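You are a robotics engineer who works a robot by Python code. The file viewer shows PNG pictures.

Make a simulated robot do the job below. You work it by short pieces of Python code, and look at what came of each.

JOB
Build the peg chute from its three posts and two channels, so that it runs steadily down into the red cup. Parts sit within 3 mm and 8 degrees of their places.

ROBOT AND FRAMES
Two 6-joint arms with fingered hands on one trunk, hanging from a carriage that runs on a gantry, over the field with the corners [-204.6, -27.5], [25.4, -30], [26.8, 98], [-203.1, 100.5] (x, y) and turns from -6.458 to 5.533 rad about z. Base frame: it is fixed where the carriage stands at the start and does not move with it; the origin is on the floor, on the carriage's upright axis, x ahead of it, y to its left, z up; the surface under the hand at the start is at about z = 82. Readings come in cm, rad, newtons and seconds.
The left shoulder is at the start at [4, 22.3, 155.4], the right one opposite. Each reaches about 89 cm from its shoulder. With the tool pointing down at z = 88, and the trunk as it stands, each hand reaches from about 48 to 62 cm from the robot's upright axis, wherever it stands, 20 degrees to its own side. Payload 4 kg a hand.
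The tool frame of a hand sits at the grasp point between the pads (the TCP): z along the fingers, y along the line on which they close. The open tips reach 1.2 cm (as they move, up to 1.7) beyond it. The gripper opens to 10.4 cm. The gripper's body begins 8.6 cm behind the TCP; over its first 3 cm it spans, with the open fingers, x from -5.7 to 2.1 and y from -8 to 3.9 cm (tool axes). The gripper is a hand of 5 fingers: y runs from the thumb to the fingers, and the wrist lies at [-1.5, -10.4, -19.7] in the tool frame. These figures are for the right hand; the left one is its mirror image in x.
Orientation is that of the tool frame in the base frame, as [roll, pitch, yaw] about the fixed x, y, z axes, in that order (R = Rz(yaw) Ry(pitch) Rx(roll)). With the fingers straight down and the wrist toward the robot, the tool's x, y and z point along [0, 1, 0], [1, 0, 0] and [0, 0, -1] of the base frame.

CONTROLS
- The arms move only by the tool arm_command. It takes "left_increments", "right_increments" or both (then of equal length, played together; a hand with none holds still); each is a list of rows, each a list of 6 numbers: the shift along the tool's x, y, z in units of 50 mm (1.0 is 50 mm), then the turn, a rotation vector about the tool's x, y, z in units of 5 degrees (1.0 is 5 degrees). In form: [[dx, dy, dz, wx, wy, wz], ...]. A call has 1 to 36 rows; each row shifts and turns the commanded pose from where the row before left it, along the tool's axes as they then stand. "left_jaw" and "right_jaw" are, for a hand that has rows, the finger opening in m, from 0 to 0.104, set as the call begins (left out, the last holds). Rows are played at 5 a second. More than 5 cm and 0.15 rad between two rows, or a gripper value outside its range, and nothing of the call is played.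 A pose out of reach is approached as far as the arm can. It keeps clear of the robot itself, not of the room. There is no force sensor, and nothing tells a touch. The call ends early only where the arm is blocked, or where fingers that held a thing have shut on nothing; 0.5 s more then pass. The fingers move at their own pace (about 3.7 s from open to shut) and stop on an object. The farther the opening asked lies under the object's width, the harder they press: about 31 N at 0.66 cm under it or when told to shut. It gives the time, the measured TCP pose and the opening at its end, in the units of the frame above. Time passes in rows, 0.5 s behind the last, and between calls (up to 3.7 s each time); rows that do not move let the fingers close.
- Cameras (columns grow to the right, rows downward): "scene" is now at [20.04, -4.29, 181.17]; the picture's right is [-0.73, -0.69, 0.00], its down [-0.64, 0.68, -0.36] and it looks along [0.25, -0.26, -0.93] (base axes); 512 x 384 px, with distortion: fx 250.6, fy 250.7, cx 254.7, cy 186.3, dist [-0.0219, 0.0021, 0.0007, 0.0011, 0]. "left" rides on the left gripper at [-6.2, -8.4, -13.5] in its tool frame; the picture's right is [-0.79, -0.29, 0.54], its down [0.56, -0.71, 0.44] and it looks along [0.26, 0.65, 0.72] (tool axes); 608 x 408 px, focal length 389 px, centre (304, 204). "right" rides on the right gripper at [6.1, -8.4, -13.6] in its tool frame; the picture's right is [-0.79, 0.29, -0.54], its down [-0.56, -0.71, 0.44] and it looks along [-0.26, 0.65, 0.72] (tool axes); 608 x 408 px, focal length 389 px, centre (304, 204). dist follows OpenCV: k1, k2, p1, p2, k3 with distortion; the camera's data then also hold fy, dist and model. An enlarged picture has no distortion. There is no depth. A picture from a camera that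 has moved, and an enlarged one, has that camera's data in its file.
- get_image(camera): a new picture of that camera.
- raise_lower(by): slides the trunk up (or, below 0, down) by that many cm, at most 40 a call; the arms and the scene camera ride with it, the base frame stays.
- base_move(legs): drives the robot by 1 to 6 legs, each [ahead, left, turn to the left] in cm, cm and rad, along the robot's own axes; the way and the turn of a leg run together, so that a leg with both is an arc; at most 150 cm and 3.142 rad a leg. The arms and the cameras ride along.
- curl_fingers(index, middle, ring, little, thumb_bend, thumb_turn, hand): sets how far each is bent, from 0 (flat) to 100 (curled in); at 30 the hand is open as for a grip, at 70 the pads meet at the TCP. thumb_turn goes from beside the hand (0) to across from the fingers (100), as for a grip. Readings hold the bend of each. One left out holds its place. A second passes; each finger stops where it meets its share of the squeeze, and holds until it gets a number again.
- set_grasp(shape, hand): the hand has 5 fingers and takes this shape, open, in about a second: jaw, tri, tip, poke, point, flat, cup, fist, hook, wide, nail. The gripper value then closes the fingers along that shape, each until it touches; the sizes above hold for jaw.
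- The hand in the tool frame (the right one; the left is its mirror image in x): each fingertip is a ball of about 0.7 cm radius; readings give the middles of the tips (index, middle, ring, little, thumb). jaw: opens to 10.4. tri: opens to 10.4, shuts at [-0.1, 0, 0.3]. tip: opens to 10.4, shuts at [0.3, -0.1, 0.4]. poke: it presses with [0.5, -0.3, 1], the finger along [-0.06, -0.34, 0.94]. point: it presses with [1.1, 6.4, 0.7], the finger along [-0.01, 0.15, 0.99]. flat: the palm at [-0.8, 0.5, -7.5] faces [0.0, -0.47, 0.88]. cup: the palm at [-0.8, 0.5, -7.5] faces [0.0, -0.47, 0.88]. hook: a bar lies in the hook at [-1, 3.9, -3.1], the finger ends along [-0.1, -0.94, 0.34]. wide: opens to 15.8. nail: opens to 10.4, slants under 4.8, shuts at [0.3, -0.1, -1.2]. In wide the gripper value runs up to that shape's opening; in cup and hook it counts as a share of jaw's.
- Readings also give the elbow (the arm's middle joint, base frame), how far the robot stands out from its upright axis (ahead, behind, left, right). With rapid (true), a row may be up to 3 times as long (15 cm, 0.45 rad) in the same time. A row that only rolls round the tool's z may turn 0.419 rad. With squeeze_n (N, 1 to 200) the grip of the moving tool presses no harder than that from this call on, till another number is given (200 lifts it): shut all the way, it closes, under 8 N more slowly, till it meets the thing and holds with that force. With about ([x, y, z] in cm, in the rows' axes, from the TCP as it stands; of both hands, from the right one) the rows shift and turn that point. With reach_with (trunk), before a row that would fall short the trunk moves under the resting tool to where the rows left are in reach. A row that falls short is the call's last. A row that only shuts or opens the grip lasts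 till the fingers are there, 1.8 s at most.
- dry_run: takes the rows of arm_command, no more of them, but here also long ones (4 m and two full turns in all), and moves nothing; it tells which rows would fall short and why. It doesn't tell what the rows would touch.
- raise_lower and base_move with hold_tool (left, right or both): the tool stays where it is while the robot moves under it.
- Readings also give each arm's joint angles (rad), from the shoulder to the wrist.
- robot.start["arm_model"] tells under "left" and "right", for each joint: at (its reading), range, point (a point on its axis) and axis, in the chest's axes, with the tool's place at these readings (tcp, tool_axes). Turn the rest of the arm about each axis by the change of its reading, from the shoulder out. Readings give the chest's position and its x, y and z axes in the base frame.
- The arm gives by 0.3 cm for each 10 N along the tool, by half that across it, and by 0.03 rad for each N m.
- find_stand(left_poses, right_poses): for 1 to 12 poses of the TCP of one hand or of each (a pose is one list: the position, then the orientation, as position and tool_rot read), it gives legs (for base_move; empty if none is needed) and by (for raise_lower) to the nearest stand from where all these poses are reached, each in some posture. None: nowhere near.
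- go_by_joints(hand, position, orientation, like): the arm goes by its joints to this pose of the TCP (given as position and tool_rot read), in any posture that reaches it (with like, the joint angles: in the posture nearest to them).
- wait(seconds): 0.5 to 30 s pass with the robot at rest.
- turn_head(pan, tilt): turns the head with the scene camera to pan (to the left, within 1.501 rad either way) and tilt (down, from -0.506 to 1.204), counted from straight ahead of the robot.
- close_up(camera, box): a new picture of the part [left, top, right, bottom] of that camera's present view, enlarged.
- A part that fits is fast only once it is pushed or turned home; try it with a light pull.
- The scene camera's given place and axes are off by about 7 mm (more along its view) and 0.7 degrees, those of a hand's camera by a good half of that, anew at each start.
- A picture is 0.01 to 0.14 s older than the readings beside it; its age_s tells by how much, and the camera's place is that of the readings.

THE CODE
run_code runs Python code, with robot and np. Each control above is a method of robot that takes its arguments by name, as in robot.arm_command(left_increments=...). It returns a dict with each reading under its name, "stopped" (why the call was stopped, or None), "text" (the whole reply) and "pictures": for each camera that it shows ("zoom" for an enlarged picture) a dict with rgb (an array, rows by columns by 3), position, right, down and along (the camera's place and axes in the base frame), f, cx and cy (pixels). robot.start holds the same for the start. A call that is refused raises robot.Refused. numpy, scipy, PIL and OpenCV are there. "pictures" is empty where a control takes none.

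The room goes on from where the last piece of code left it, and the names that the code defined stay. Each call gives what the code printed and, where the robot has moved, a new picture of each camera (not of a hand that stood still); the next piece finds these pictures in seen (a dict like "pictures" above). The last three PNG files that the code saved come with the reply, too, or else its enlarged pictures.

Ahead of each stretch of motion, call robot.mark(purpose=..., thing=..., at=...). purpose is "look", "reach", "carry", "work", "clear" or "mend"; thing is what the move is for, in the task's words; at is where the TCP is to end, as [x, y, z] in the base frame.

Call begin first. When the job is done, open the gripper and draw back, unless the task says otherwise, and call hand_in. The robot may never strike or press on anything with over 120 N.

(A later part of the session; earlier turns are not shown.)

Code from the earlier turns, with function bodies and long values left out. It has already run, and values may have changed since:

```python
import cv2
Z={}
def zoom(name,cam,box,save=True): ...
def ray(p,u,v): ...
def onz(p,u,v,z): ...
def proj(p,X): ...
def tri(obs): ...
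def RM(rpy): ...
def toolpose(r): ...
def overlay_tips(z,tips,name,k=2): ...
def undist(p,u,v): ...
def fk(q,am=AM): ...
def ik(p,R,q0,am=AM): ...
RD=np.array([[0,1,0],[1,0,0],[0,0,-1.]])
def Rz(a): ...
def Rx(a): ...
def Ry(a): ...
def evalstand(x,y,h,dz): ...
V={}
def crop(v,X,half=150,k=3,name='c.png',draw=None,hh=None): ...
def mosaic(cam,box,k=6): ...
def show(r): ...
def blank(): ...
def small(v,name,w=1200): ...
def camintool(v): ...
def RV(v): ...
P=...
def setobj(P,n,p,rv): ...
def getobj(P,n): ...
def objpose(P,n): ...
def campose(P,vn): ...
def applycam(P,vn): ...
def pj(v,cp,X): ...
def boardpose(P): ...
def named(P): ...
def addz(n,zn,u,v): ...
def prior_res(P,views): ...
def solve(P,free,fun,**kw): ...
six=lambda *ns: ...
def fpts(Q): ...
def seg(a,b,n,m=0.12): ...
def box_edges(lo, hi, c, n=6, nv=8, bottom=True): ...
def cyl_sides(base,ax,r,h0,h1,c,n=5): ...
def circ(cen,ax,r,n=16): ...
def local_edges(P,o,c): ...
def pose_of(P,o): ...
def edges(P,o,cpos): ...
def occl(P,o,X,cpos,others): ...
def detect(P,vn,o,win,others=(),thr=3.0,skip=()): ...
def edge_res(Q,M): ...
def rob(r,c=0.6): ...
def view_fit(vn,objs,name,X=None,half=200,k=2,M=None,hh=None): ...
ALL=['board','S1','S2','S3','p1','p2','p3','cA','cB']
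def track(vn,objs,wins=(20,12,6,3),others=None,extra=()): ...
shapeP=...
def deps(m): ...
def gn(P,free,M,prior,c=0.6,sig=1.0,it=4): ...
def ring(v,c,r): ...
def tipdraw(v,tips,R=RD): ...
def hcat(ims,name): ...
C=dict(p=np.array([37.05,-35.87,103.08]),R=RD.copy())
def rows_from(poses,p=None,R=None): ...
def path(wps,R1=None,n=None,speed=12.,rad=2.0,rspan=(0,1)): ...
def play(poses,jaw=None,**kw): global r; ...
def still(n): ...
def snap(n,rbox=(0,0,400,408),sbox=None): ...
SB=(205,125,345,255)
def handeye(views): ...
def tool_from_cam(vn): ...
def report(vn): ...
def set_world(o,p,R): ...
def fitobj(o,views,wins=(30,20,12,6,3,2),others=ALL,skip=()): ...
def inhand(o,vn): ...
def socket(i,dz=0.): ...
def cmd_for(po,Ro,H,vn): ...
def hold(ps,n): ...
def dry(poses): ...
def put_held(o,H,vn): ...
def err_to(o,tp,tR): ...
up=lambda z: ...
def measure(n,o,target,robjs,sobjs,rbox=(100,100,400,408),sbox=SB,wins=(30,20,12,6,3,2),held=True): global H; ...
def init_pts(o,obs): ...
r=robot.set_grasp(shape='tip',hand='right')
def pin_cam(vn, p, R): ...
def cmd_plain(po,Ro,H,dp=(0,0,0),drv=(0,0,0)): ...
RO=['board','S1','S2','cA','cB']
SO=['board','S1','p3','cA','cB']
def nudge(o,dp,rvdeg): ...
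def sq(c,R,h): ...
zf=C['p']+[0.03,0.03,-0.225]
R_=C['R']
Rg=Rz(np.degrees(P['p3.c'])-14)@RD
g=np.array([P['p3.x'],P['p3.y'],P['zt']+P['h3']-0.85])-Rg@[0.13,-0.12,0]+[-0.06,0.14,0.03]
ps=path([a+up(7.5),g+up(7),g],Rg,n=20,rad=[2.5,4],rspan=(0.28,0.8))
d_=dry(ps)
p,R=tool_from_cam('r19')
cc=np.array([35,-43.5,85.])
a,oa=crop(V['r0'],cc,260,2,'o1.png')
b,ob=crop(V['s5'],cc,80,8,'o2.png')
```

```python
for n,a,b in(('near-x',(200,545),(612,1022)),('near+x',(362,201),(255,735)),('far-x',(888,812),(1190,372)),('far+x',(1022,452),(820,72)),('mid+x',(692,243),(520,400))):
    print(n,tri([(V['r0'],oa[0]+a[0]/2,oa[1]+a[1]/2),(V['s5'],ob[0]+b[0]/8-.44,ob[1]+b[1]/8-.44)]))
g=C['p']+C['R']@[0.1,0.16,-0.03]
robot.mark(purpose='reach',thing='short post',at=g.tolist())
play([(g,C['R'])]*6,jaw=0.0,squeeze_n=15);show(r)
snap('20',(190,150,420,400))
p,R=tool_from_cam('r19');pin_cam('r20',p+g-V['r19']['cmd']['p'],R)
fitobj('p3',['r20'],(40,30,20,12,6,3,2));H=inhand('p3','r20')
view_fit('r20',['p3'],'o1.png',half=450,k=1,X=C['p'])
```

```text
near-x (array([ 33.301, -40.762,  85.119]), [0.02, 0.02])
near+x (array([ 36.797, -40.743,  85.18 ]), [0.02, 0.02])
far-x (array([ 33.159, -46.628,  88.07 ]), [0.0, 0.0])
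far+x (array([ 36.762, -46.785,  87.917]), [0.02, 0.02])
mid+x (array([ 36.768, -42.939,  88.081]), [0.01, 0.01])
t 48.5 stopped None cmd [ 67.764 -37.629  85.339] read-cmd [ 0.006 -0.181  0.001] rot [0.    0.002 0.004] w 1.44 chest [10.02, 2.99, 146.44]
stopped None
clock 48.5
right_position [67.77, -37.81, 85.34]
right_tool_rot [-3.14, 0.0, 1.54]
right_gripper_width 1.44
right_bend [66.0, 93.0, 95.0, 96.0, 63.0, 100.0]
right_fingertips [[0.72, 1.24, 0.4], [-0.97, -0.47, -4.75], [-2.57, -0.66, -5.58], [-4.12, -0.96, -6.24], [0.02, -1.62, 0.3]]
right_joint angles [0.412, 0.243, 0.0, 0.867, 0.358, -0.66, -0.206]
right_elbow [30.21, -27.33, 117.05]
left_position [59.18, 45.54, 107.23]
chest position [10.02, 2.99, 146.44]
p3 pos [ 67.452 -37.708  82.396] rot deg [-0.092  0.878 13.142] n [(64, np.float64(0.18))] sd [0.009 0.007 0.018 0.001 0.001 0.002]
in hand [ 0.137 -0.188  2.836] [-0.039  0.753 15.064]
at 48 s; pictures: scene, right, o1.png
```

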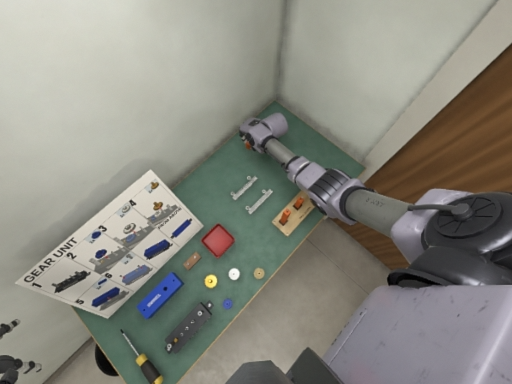

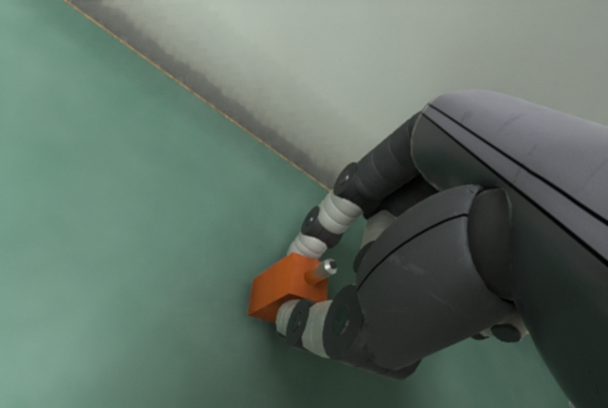

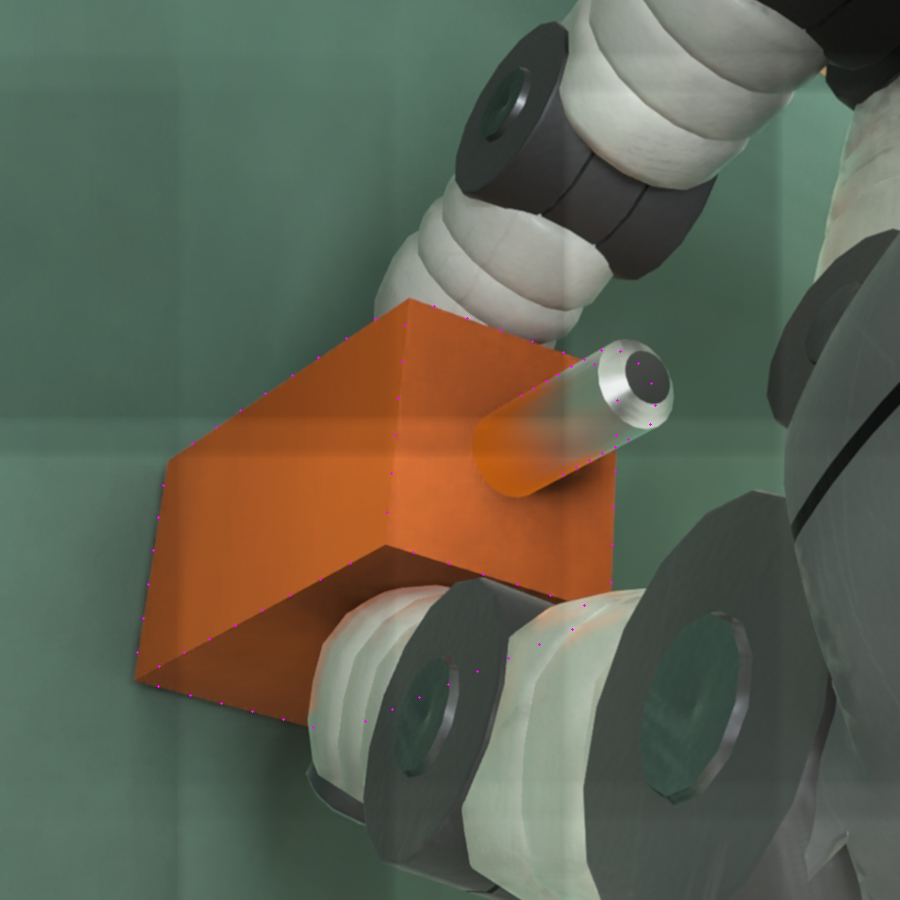

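```python
P['q3']=1.56
H2=(H[0],RD@Rz(-1.5)@RD@H[1])
g,Rg=cmd_plain(*socket(3,P['sh']+0.45),H2,dp=(0.03,-0.14,-0.05),drv=(-0.004,0.001,0.002))
robot.mark(purpose='carry',thing='short post',at=(g-up(1.75)).tolist())
ps=path([C['p']+up(5),g+up(2.5),g],Rg,n=17,rad=[3.5,2.4],rspan=(0.15,0.85))
d_=dry(ps);print(d_)
RO=['board','S1','S2','S3','p1','cA','cB'];SO=['board','S1','S2','p1','cA','cB']
if d_.startswith('every'):
    play(ps);show(r)
    measure('21','p3',socket(3,P['sh']),RO,SO,rbox=(0,0,400,408),wins=(40,30,20,12,6,3,2))
    view_fit('r21',['p3','S3'],'o1.png',half=500,k=1,hh=450,X=C['p']-up(1))
```

```text
every row is in reach
t 52.4 stopped None cmd [ 36.874 -39.415  87.99 ] read-cmd [-0.064 -0.145  0.04 ] rot [-0.005 -0.     0.001] w 1.43 chest [10.02, 2.98, 146.44]
stopped None
clock 52.4
right_position [36.81, -39.56, 88.03]
right_tool_rot [3.127, -0.001, 1.319]
right_gripper_width 1.43
right_bend [67.0, 100.0, 100.0, 100.0, 64.0, 100.0]
right_fingertips [[0.6, 1.09, 0.35], [-1.02, -0.17, -5.96], [-2.64, -0.35, -6.64], [-4.3, -0.66, -7.07], [0.08, -1.56, 0.26]]
right_joint angles [-0.668, 0.482, 0.0, 1.831, -0.035, -0.557, 0.696]
right_elbow [-2.61, -35.0, 120.74]
left_position [59.17, 45.51, 107.22]
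chest position [10.02, 2.98, 146.44]
r21 n 214 med 0.22 [-0.066 -0.095 -0.096 -0.001 -0.001 -0.002]
s21 n 663 med 0.11 [ 0.002  0.009 -0.014  0.     0.     0.   ]
r21 tool by camera [ 36.863 -39.532  87.981] - cmd [-0.012 -0.117 -0.009] [-0.005 -0.    -0.001]
p3 pos [ 36.739 -39.398  85.205] rot deg [-0.141  1.339  2.282] n [(67, np.float64(0.13)), (69, np.float64(0.25))] sd [0.006 0.007 0.014 0.001 0.001 0.002]
in hand [ 0.096 -0.193  2.773] [-0.221  2.147 16.8  ]
offset [-0.053 -0.019  0.554] rot deg [-0.105  1.342  3.075]
at 52 s; pictures: scene, right, o1.png
```

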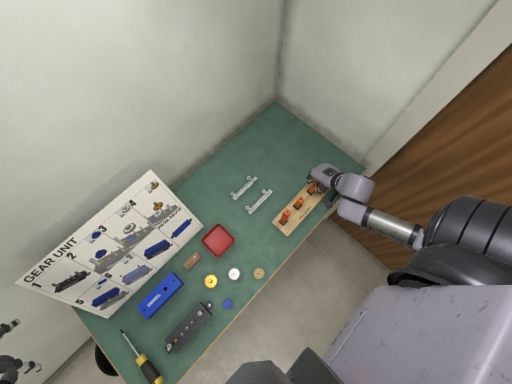

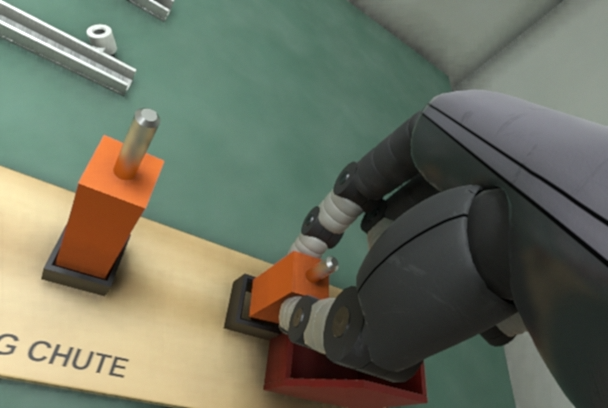

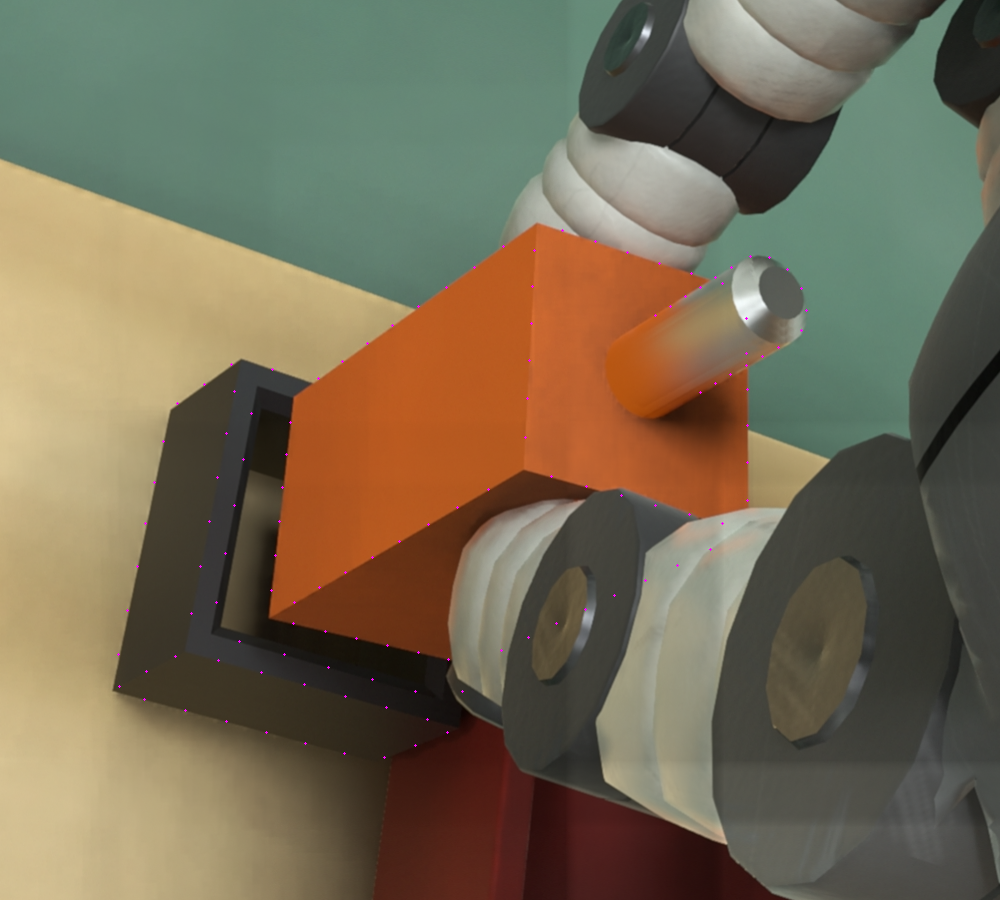

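```python
g,Rg=nudge('p3',[0.04,0.03,-(0.554+P['sh']-0.095)],[0.1,-1.2,-2.8])
robot.mark(purpose='carry',thing='short post',at=g.tolist())
play([(g+up(z),Rg) for z in(1.75,1.5,1.2,0.85,0.45,0.1)]+[(g+[-0.05,0,-0.2],Rg),(g+[-0.1,0,-0.45],Rg)]);show(r)
zf=g.copy()
measure('22','p3',socket(3),RO,SO,rbox=(0,0,400,408),wins=(40,30,20,12,6,3,2))
fitobj('p2',['r21','r22','s21','s22'],(20,12,6,3,2));err_to('p2',*socket(2))
view_fit('r22',['p3','S3'],'o1.png',half=500,k=1,hh=450,X=C['p']-up(1))
```

```text
t 54.3 stopped None cmd [ 36.755 -39.395  85.672] read-cmd [ 0.005 -0.155  0.408] rot [-0.002 -0.002  0.006] w 1.48 chest [10.03, 2.96, 146.45]
stopped None
clock 54.3
right_position [36.76, -39.55, 86.08]
right_tool_rot [3.106, -0.012, 1.276]
right_gripper_width 1.48
right_bend [67.0, 100.0, 100.0, 100.0, 63.0, 100.0]
right_fingertips [[0.56, 1.1, 0.42], [-1.02, -0.17, -5.96], [-2.64, -0.35, -6.64], [-4.3, -0.66, -7.07], [0.08, -1.56, 0.26]]
right_joint angles [-0.637, 0.428, 0.0, 1.745, -0.099, -0.494, 0.738]
right_elbow [-2.26, -33.66, 119.64]
left_position [59.19, 45.49, 107.21]
chest position [10.03, 2.96, 146.45]
r22 n 178 med 0.26 [ 0.052  0.001  0.02   0.001 -0.    -0.001]
s22 n 658 med 0.1 [ 0.005  0.007 -0.012  0.     0.     0.   ]
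r22 tool by camera [ 36.871 -39.507  86.03 ] - cmd [ 0.116 -0.112  0.358] [-0.001 -0.001  0.006]
p3 pos [ 36.805 -39.37   83.332] rot deg [-0.063  0.037 -0.113] n [(49, np.float64(0.27)), (54, np.float64(0.2))] sd [0.014 0.015 0.015 0.003 0.003 0.003]
in hand [ 0.077 -0.196  2.694] [-0.51   2.088 16.826]
offset [0.012 0.009 0.091] rot deg [-0.062  0.037  0.68 ]
p2 pos [ 36.882 -31.372  83.352] rot deg [ 0.021  0.016 -0.84 ] n [(60, np.float64(0.52)), (57, np.float64(0.47)), (73, np.float64(0.15)), (73, np.float64(0.13))] sd [0.008 0.003 0.005 0.    0.001 0.002]
offset [-0.021  0.017  0.111] rot deg [ 0.021  0.016 -0.047]
at 54 s; pictures: scene, right, o1.png
```

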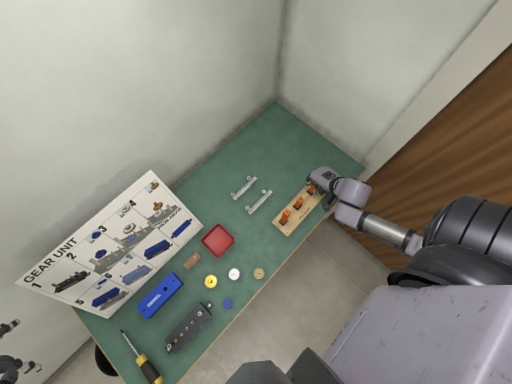

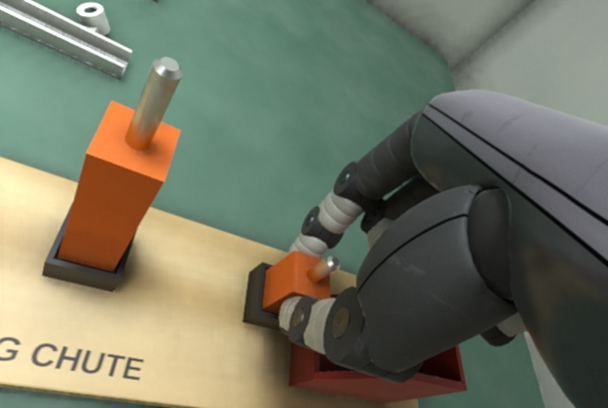

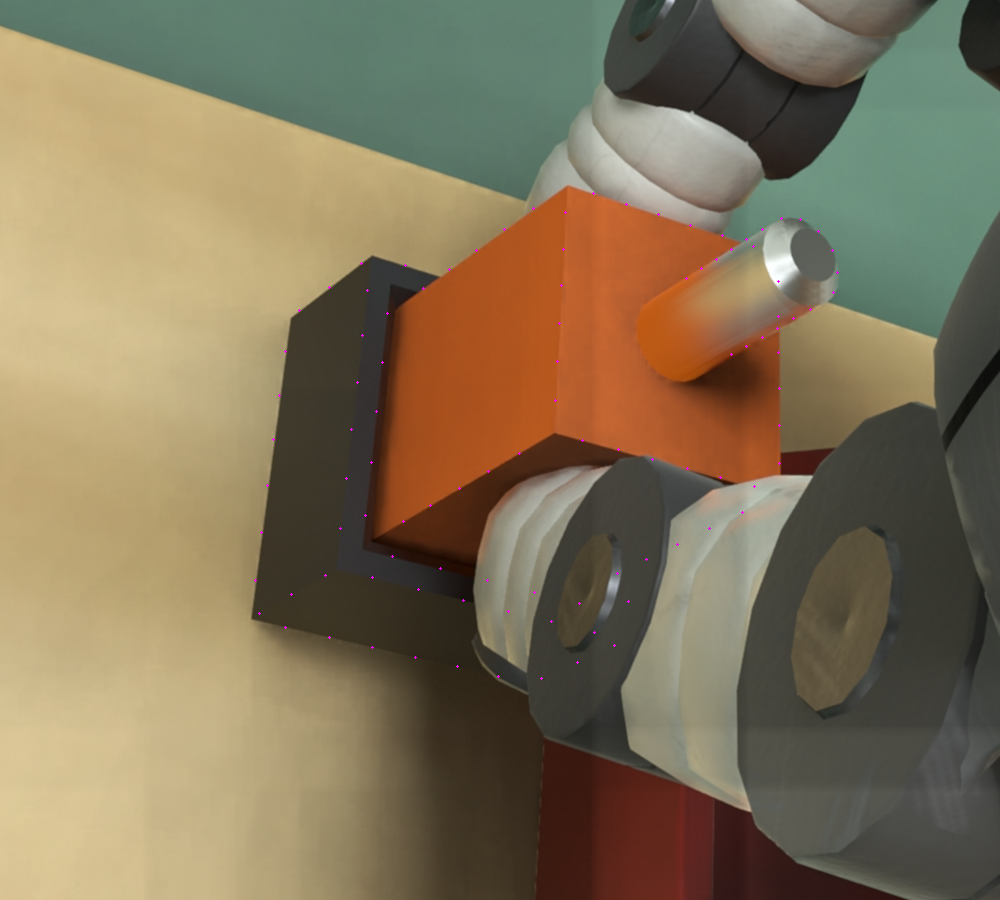

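```python
def tcirc(cen,ax,rad,n=60):
    ax=np.array(ax,float);ax/=np.linalg.norm(ax);a=np.cross(ax,[1,0.01,0.02]);a/=np.linalg.norm(a);b=np.cross(ax,a);t=np.linspace(0,2*np.pi,n)[:,None]
    return np.array(cen)+rad*(a*np.cos(t)+b*np.sin(t))
A0=np.array([-1.52,-10.44,-19.72]);uu=np.array([0,0.602,0.7986])
V['sW']=mosaic('scene',[290,140,420,250]);V['sW'].update(read=r,cmd=dict(C));setobj(P,'sW',[0,0,0],[0,0,0]);applycam(P,'sW')
def wdraw(rv):
    p,R=tool_from_cam(rv)
    return [tcirc(A0+uu*s_,uu,3.3)@R.T+p for s_ in(0,3,5.5,7)]+[np.array([A0,A0+uu*12])@R.T+p],p+R@(A0+uu*5)
for i,(sv,rv) in enumerate((('sW','r22'),('s5','r5'),('s19','r19'))):
    d,c=wdraw(rv);crop(V[sv],c,230,2.4,f'o{i+1}.png',d,hh=200)
```

```text
at 54 s; pictures: o1.png, o2.png, o3.png
```

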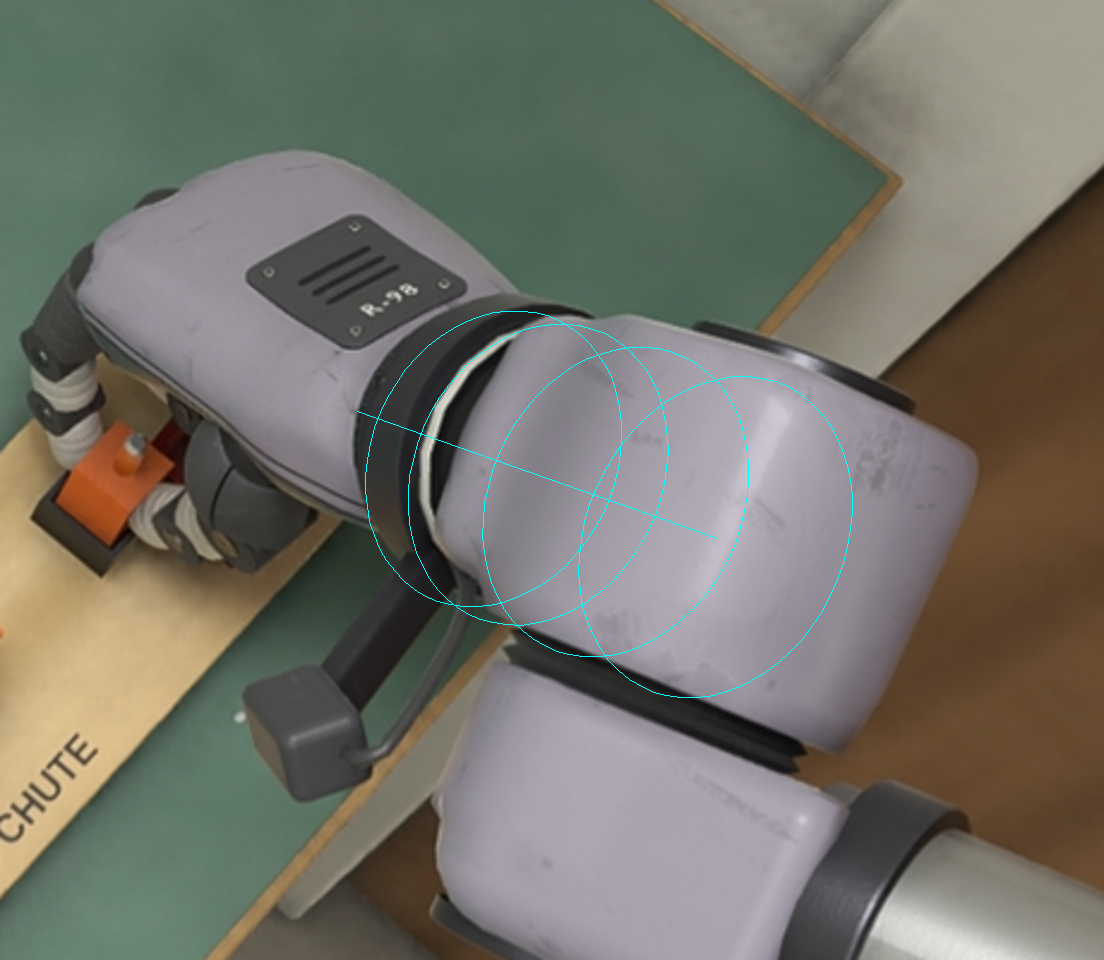

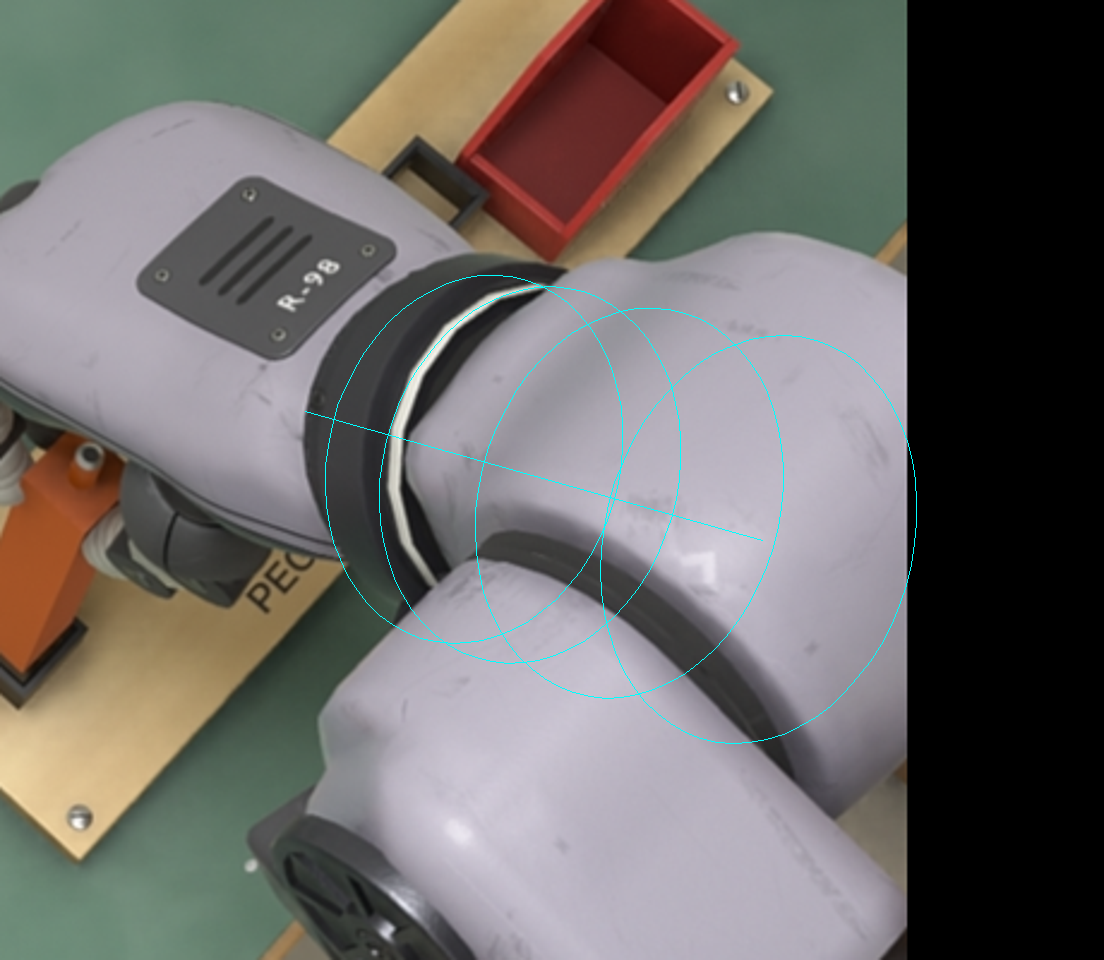

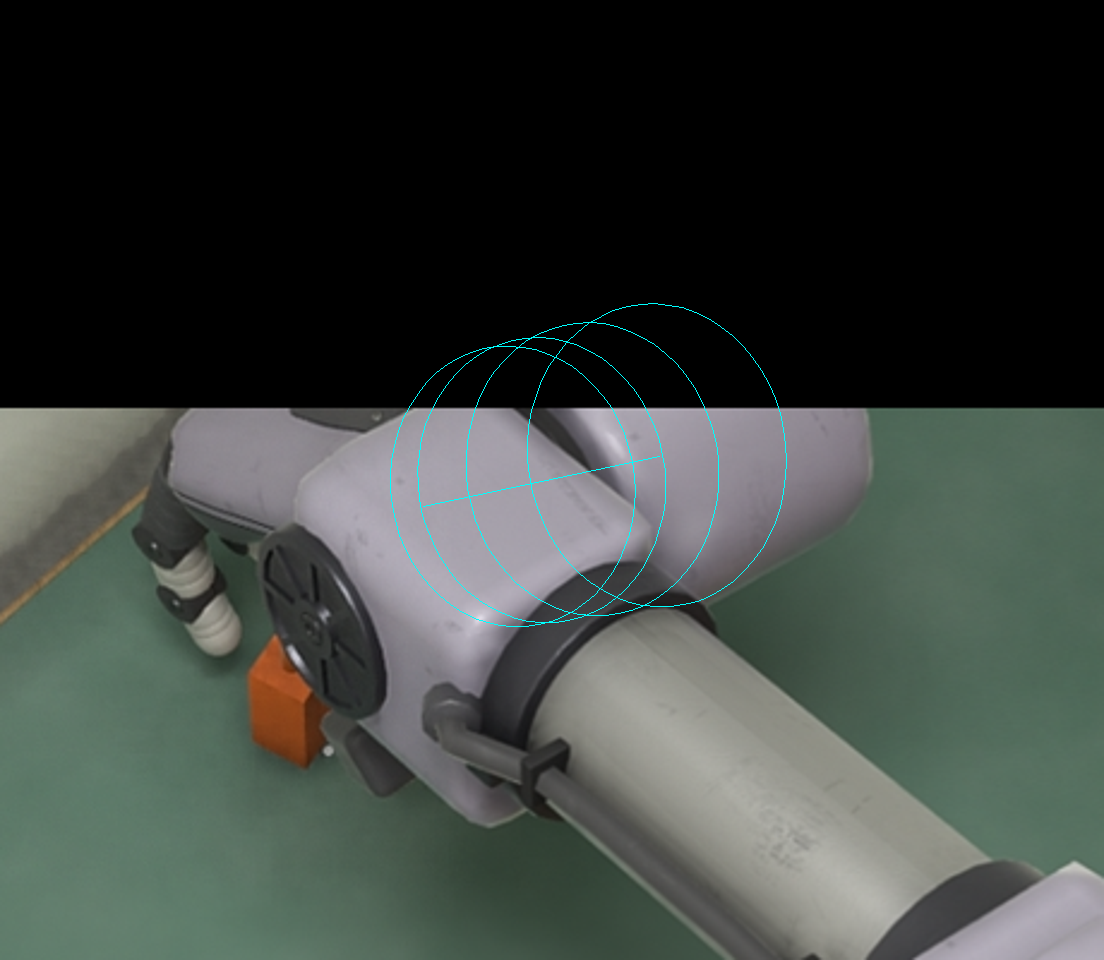

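```python
a=zf-up(0.05);R_=C['R'];w1=np.array([47,-38,92.5])
robot.mark(purpose='clear',thing='short post',at=w1.tolist())
play([(a,R_)]*4,jaw=0.04)
assert r['right_gripper_width']>3
play(path([a+up(6),w1],Rz(-10)@RD,n=9,rad=2.5,rspan=(0.35,1)))
ZT=P['zt']-0.09
pB,RB=objpose(P,'cB')
Rg=Rz(np.degrees(P['cB.c']))@Ry(-2)@Rx(1.5)@RD
print('tips dz',(Rg@np.array([[0.66,1.1,0],[-1,1.1,0],[0,-1.4,0]]).T)[2])
g=pB+RB@[0,0.3,0]-Rg@[-0.35,-0.15,0];g[2]=ZT+0.85
g=g+[0.03,0.08,0.07]
robot.mark(purpose='reach',thing='lower channel',at=g.tolist())
r=robot.set_grasp(shape='tri',hand='right')
ps=path([g+up(6),g],Rg,n=15,rad=3.5,rspan=(0,0.7))
d_=dry(ps);print(d_)
if d_.startswith('every'): play(ps,jaw=0.03,squeeze_n=20);show(r)
```

```text
t 55.6 stopped None cmd [ 36.855 -39.395  86.072] read-cmd [-0.085 -0.145  0.058] rot [-0.     0.001  0.004] w 3.84 chest [10.02, 2.99, 146.44]
t 57.9 stopped None cmd [ 47.  -38.   92.5] read-cmd [ 0.06 -0.14 -0.02] rot [-0.004  0.002  0.006] w 4.15 chest [10.02, 3.0, 146.44]
tips dz [ 0.056  0.012 -0.049]
every row is in reach
t 62.1 stopped None cmd [ 56.342 -22.927  83.25 ] read-cmd [-0.072  0.037  0.02 ] rot [-0.     0.001  0.002] w 2.95 chest [10.02, 2.98, 146.45]
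stopped None
clock 62.1
right_position [56.27, -22.89, 83.27]
right_tool_rot [3.108, -0.026, 1.56]
right_gripper_width 2.95
right_bend [59.0, 59.0, 95.0, 96.0, 59.0, 100.0]
right_fingertips [[0.72, 2.21, 0.35], [-0.96, 2.2, 0.49], [-2.61, -0.7, -5.44], [-4.22, -1.01, -6.05], [-0.02, -2.43, 0.28]]
right_joint angles [-0.04, -0.017, 0.0, 1.408, 0.002, -0.688, 0.012]
right_elbow [15.5, -18.55, 111.99]
left_position [59.36, 45.5, 107.46]
chest position [10.02, 2.98, 146.45]
at 62 s; pictures: scene, right
```

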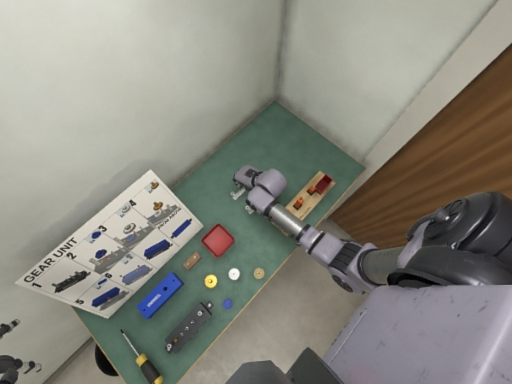

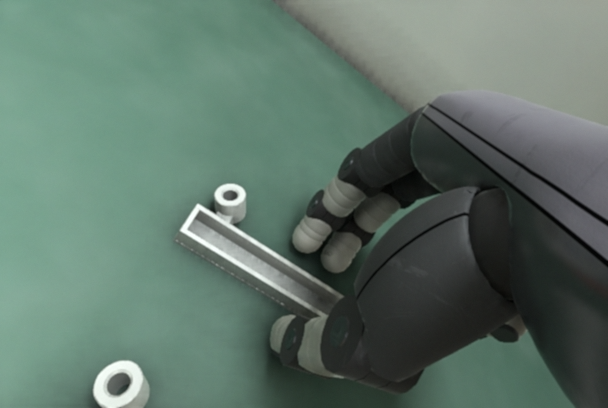

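```python
P.update(ch=1.0,cf=0.21)
snap('23',(80,150,400,408),SB)
def handmask(v,poly):
    m=np.zeros(v['rgb'].shape[:2],np.uint8)
    pp=(np.array(poly,float)-[304,204])/389*v['f']+[v['cx'],v['cy']]
    cv2.fillPoly(m,[pp.astype(np.int32)],1);v['mask']=m
handmask(V['r23'],[(266,330),(285,312),(325,314),(350,293),(350,265),(400,200),(608,200),(608,408),(266,408)])
track('r23',['cA','cB'],(20,12,6,3),others=ALL);track('s23',['board','S2','S3','p2','p3','cA','cB'],(3,2),others=ALL);report('r23')
p,R=tool_from_cam('r23');print('height',p[2]-ZT);inhand('cB','r23')
tips=np.array(r['right_fingertips'])[[0,1,4]]@R.T+p;print(tips-[0,0,ZT])
_,oa=crop(V['r23'],p,550,1,'o1.png',tipdraw(V['r23'],tips));_,ob=crop(V['s23'],p,100,5,'o2.png',tipdraw(V['s23'],tips))
```

```text
r23 n 67 med 0.19 [-0.018  0.044  0.261  0.001 -0.005 -0.001]
s23 n 531 med 0.14 [ 0.007  0.007 -0.012 -0.     0.     0.   ]
r23 tool by camera [ 56.436 -22.999  82.911] - cmd [ 0.094 -0.072 -0.339] [0.003 0.002 0.004]
height 0.5811257731550654
in hand [-0.645 -0.262 -0.451] [-1.655  2.155 -0.279]
[[ 58.663 -22.29    0.325]
 [ 58.643 -23.965   0.135]
 [ 54.017 -22.988   0.221]]
at 62 s; pictures: o1.png, o2.png
```

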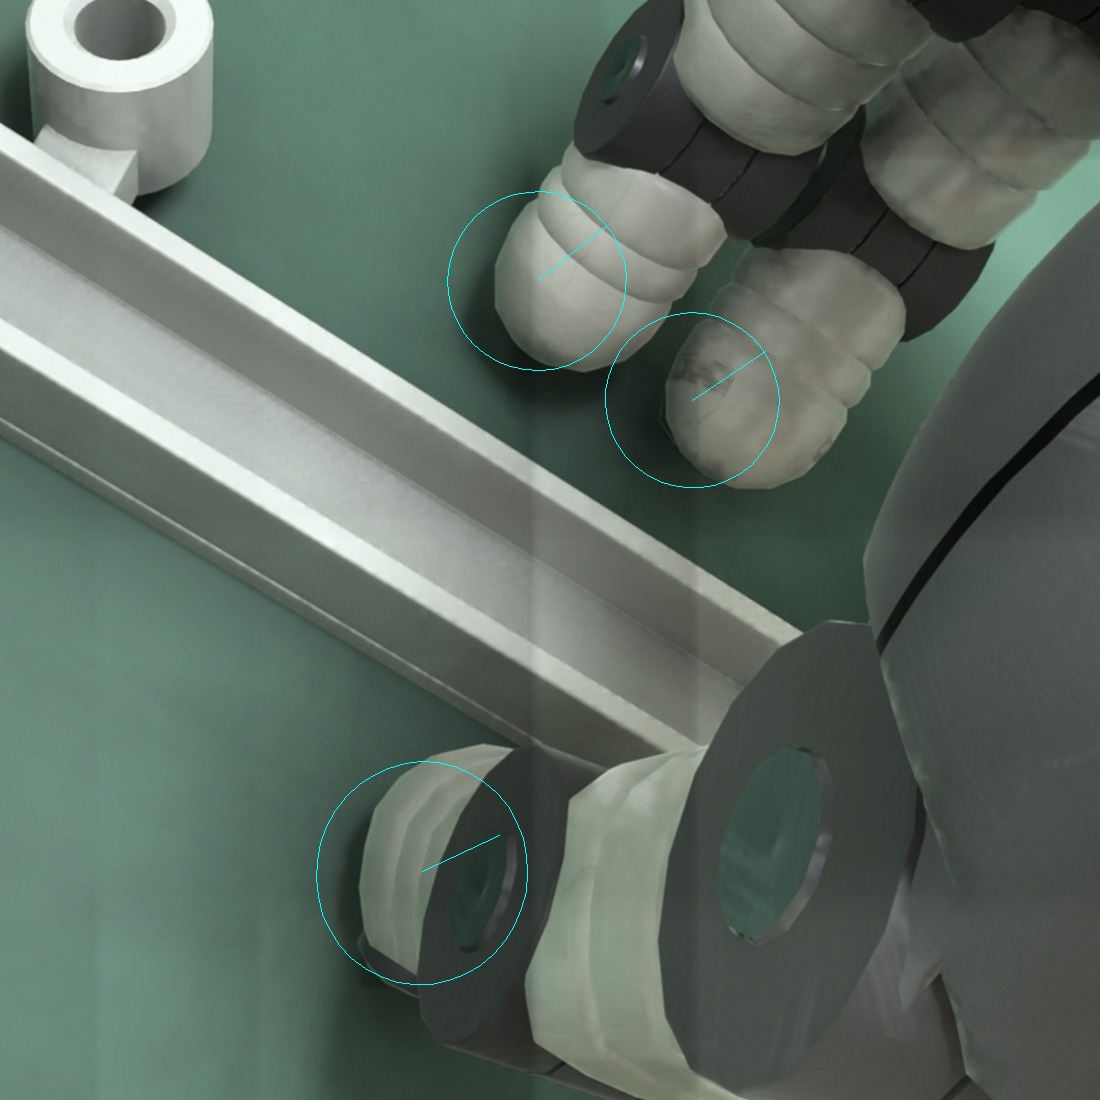

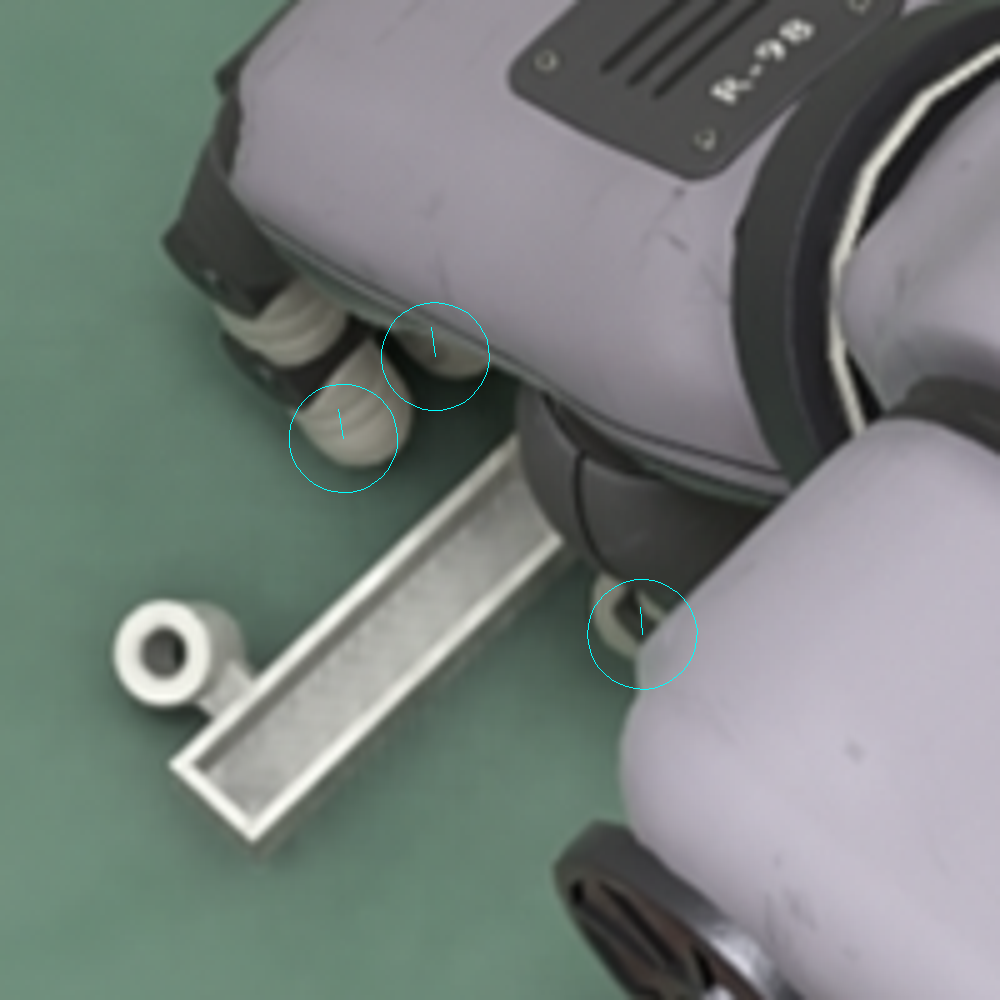

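```python
P.update(eh=1.2)
setobj(P,'r23',[0,0,0],[0,0,0])
track('r23',['cA','cB'],(30,20,12,6,3),others=ALL);report('r23')
VC={vn:['cA','cB'] for vn in('r0','r1','r2','r3','r4','r5','r12','r13','r23','s0','s1','s2')}
Pk=dict(P)
free=[k for k in shapeP['c'] if k!='zt']+six('cA','cB','r23')
for win in(6,4,3,2):
    M=[m for m in(detect(P,vn,o,win if vn[0]=='r' else 1.5,['cA','cB']+(['p1'] if vn in('r12','r13') else [])) for vn in VC for o in VC[vn]) if m]
    sd=gn(P,free,M,lambda Q:prior_res(Q,['r23']),c=max(0.4,win/6),it=3)
print(', '.join(f'{k} {P[k]:.3f}({sd[k]:.3f})' for k in free));report('r23')
view_fit('r23',['cA','cB'],'o1.png',half=800,k=0.8,X=[53,-19,83],hh=750);view_fit('r23',['cB'],'o2.png',half=280,k=2,X=[57,-18.5,83])
```

```text
r23 n 155 med 0.37 [ 0.042 -0.091 -0.06   0.002  0.002 -0.001]
r23 tool by camera [ 56.365 -22.985  83.293] - cmd [ 0.022 -0.058  0.043] [-0.001 -0.002  0.001]
cl 6.189(0.001), cw 0.750(0.001), ch 0.961(0.003), ct 0.197(0.001), cf 0.164(0.012), ex 1.746(0.003), e1 5.276(0.002), e2 -3.656(0.002), ez 0.387(0.006), ea 0.461(0.002), er 0.652(0.001), eh 1.148(0.004), hr 0.313(0.001), hd 0.043(0.002), cA.x 48.169(0.002), cA.y -23.546(0.001), cA.z 0.919(0.003), cA.a 0.001(0.001), cA.b 0.001(0.002), cA.c -0.014(0.000), cB.x 56.155(0.003), cB.y -23.654(0.002), cB.z 0.913(0.003), cB.a 0.001(0.001), cB.b 0.001(0.002), cB.c -0.014(0.001), r23.x 0.054(0.016), r23.y -0.101(0.021), r23.z -0.061(0.007), r23.a 0.001(0.001), r23.b 0.001(0.001), r23.c -0.001(0.001)
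r23 tool by camera [ 56.363 -22.985  83.295] - cmd [ 0.021 -0.058  0.045] [-0.001 -0.001  0.001]
at 62 s; pictures: o1.png, o2.png
```

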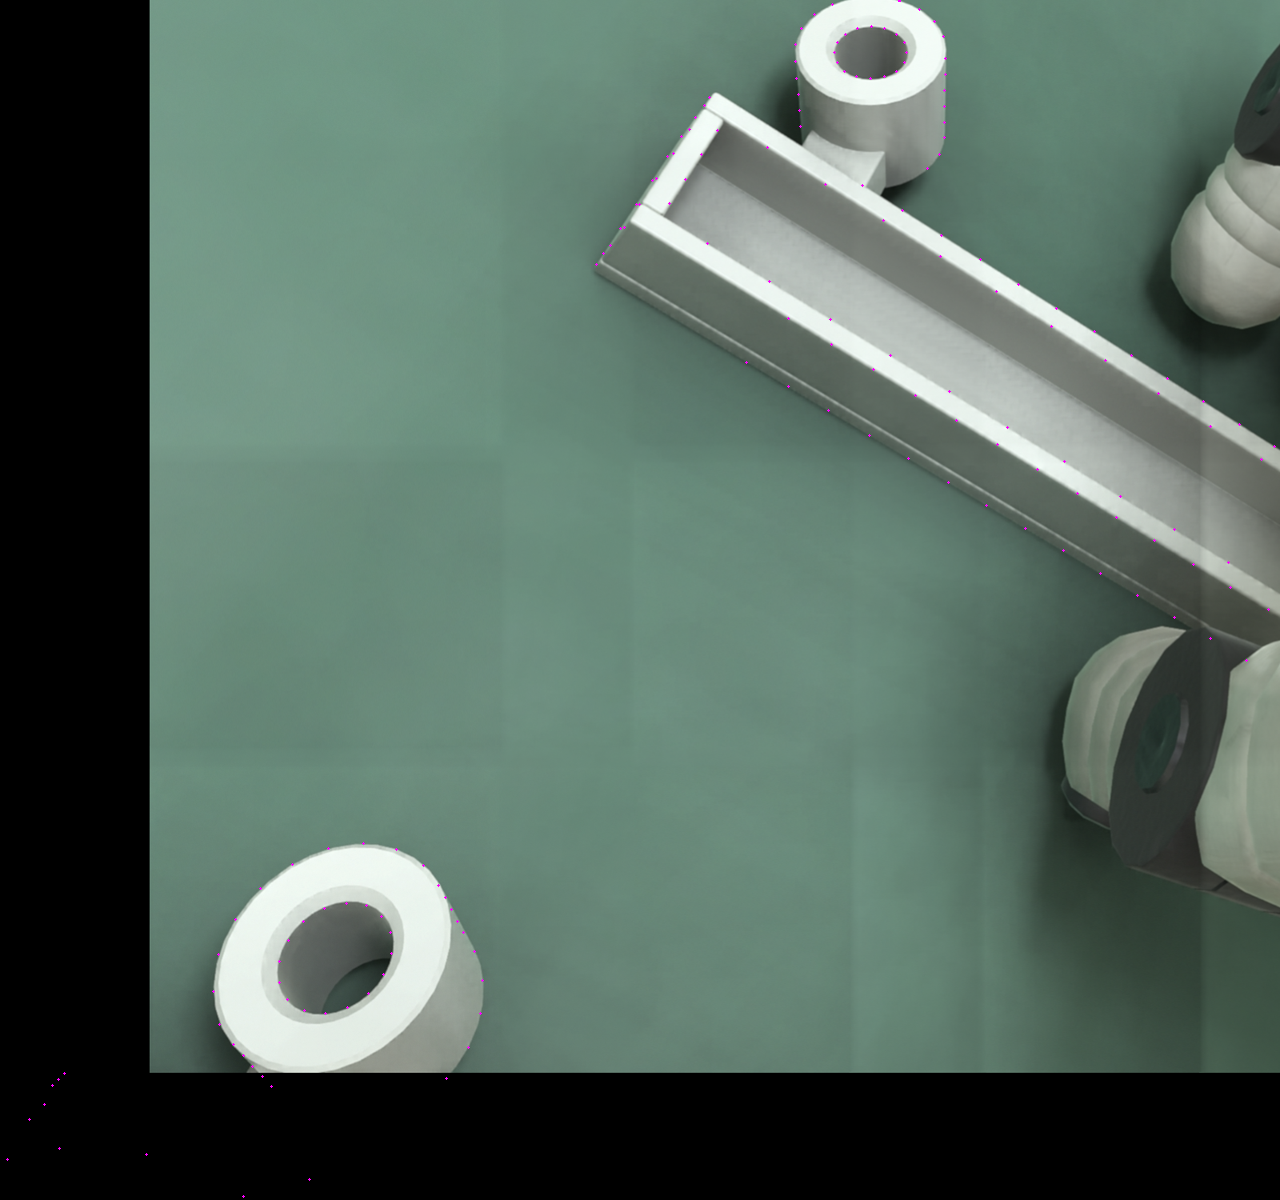

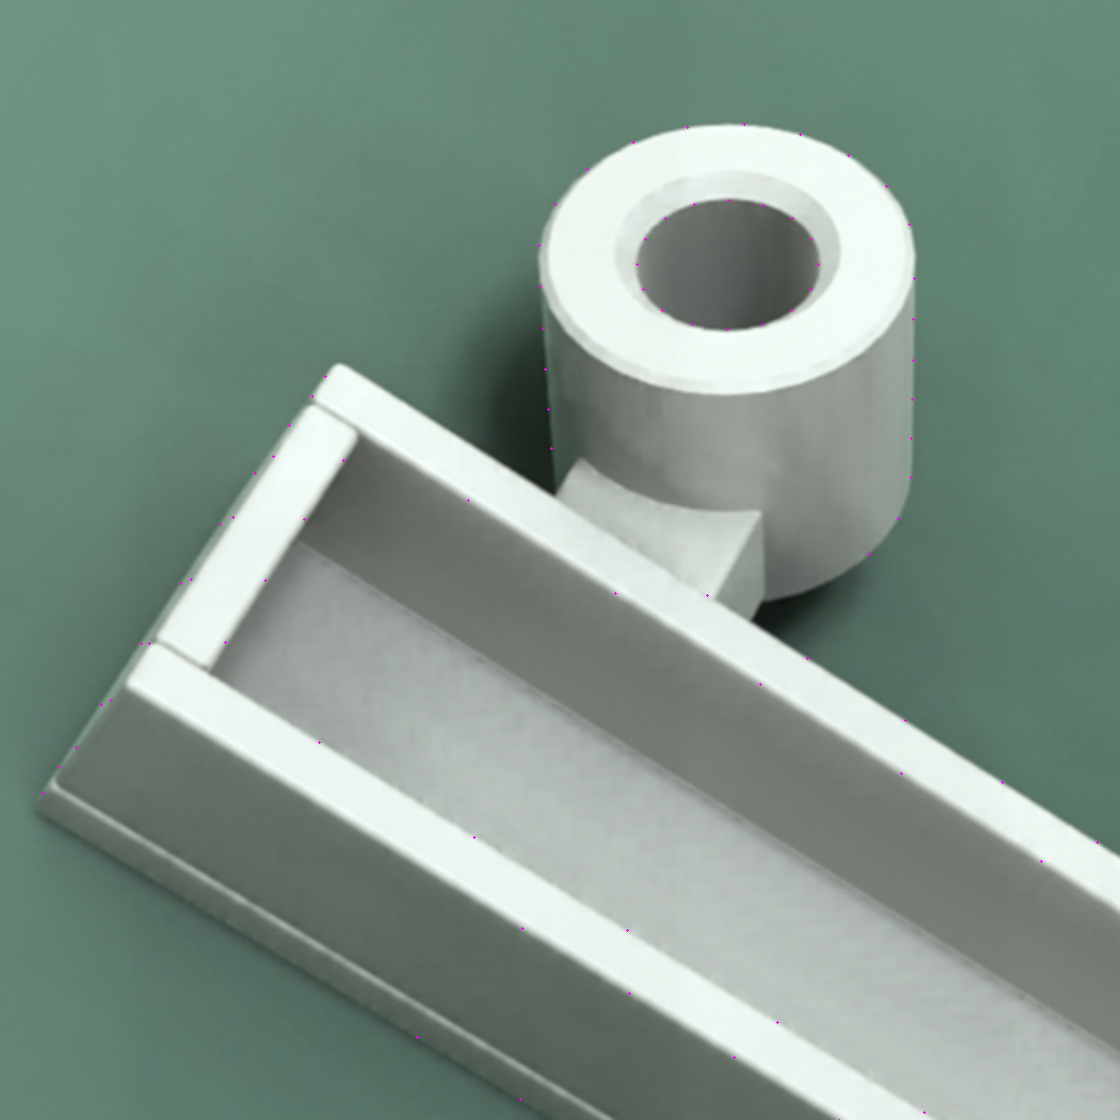

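```python
g=C['p']+up(0.07)
play([(g,C['R'])]*5,jaw=0.0105,squeeze_n=20);show(r)
snap('24',(80,150,400,408),SB)
HM=[(272,310),(290,290),(335,285),(350,280),(352,262),(400,200),(608,200),(608,408),(330,408),(272,345)]
handmask(V['r24'],HM)
p,R=tool_from_cam('r23');pin_cam('r24',p,R)
track('s24',['board','S2','S3','p2','p3','cA'],(3,2),others=ALL)
fitobj('cB',['r24'],(30,20,12,6,3,2));H=inhand('cB','r24')
fitobj('cB',['r24','s24'],(6,3,2));H=inhand('cB','r24')
view_fit('r24',['cA','cB'],'o1.png',half=800,k=0.8,X=[54,-21,83],hh=750);view_fit('s24',['cB'],'o2.png',half=100,k=5)
```

```text
t 64.4 stopped None cmd [ 56.342 -22.927  83.32 ] read-cmd [-0.042 -0.013 -0.01 ] rot [-0.     0.001  0.002] w 1.3 chest [10.02, 2.99, 146.44]
stopped None
clock 64.4
right_position [56.3, -22.94, 83.31]
right_tool_rot [3.108, -0.026, 1.56]
right_gripper_width 1.3
right_bend [67.0, 67.0, 100.0, 100.0, 64.0, 100.0]
right_fingertips [[0.65, 1.17, 0.32], [-0.98, 1.23, 0.28], [-2.69, -0.48, -6.41], [-4.25, -0.81, -6.84], [-0.04, -1.41, 0.18]]
right_joint angles [-0.042, -0.016, 0.0, 1.407, 0.002, -0.686, 0.012]
right_elbow [15.5, -18.55, 111.99]
left_position [59.35, 45.51, 107.46]
chest position [10.02, 2.99, 146.44]
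s24 n 377 med 0.15 [ 0.004  0.006 -0.01  -0.     0.     0.   ]
cB pos [ 56.433 -23.636  82.837] rot deg [ 0.611 -9.593 -1.744] n [(59, np.float64(0.6))] sd [0.017 0.003 0.028 0.004 0.006 0.002]
in hand [-0.662  0.062  0.444] [-0.646 -7.544 -0.947]
cB pos [ 56.429 -23.636  82.841] rot deg [ 0.626 -9.713 -1.732] n [(59, np.float64(0.55)), (132, np.float64(0.97))] sd [0.013 0.003 0.023 0.003 0.006 0.002]
in hand [-0.662  0.057  0.439] [-0.628 -7.663 -0.934]
at 64 s; pictures: scene, right, o1.png, o2.png
```

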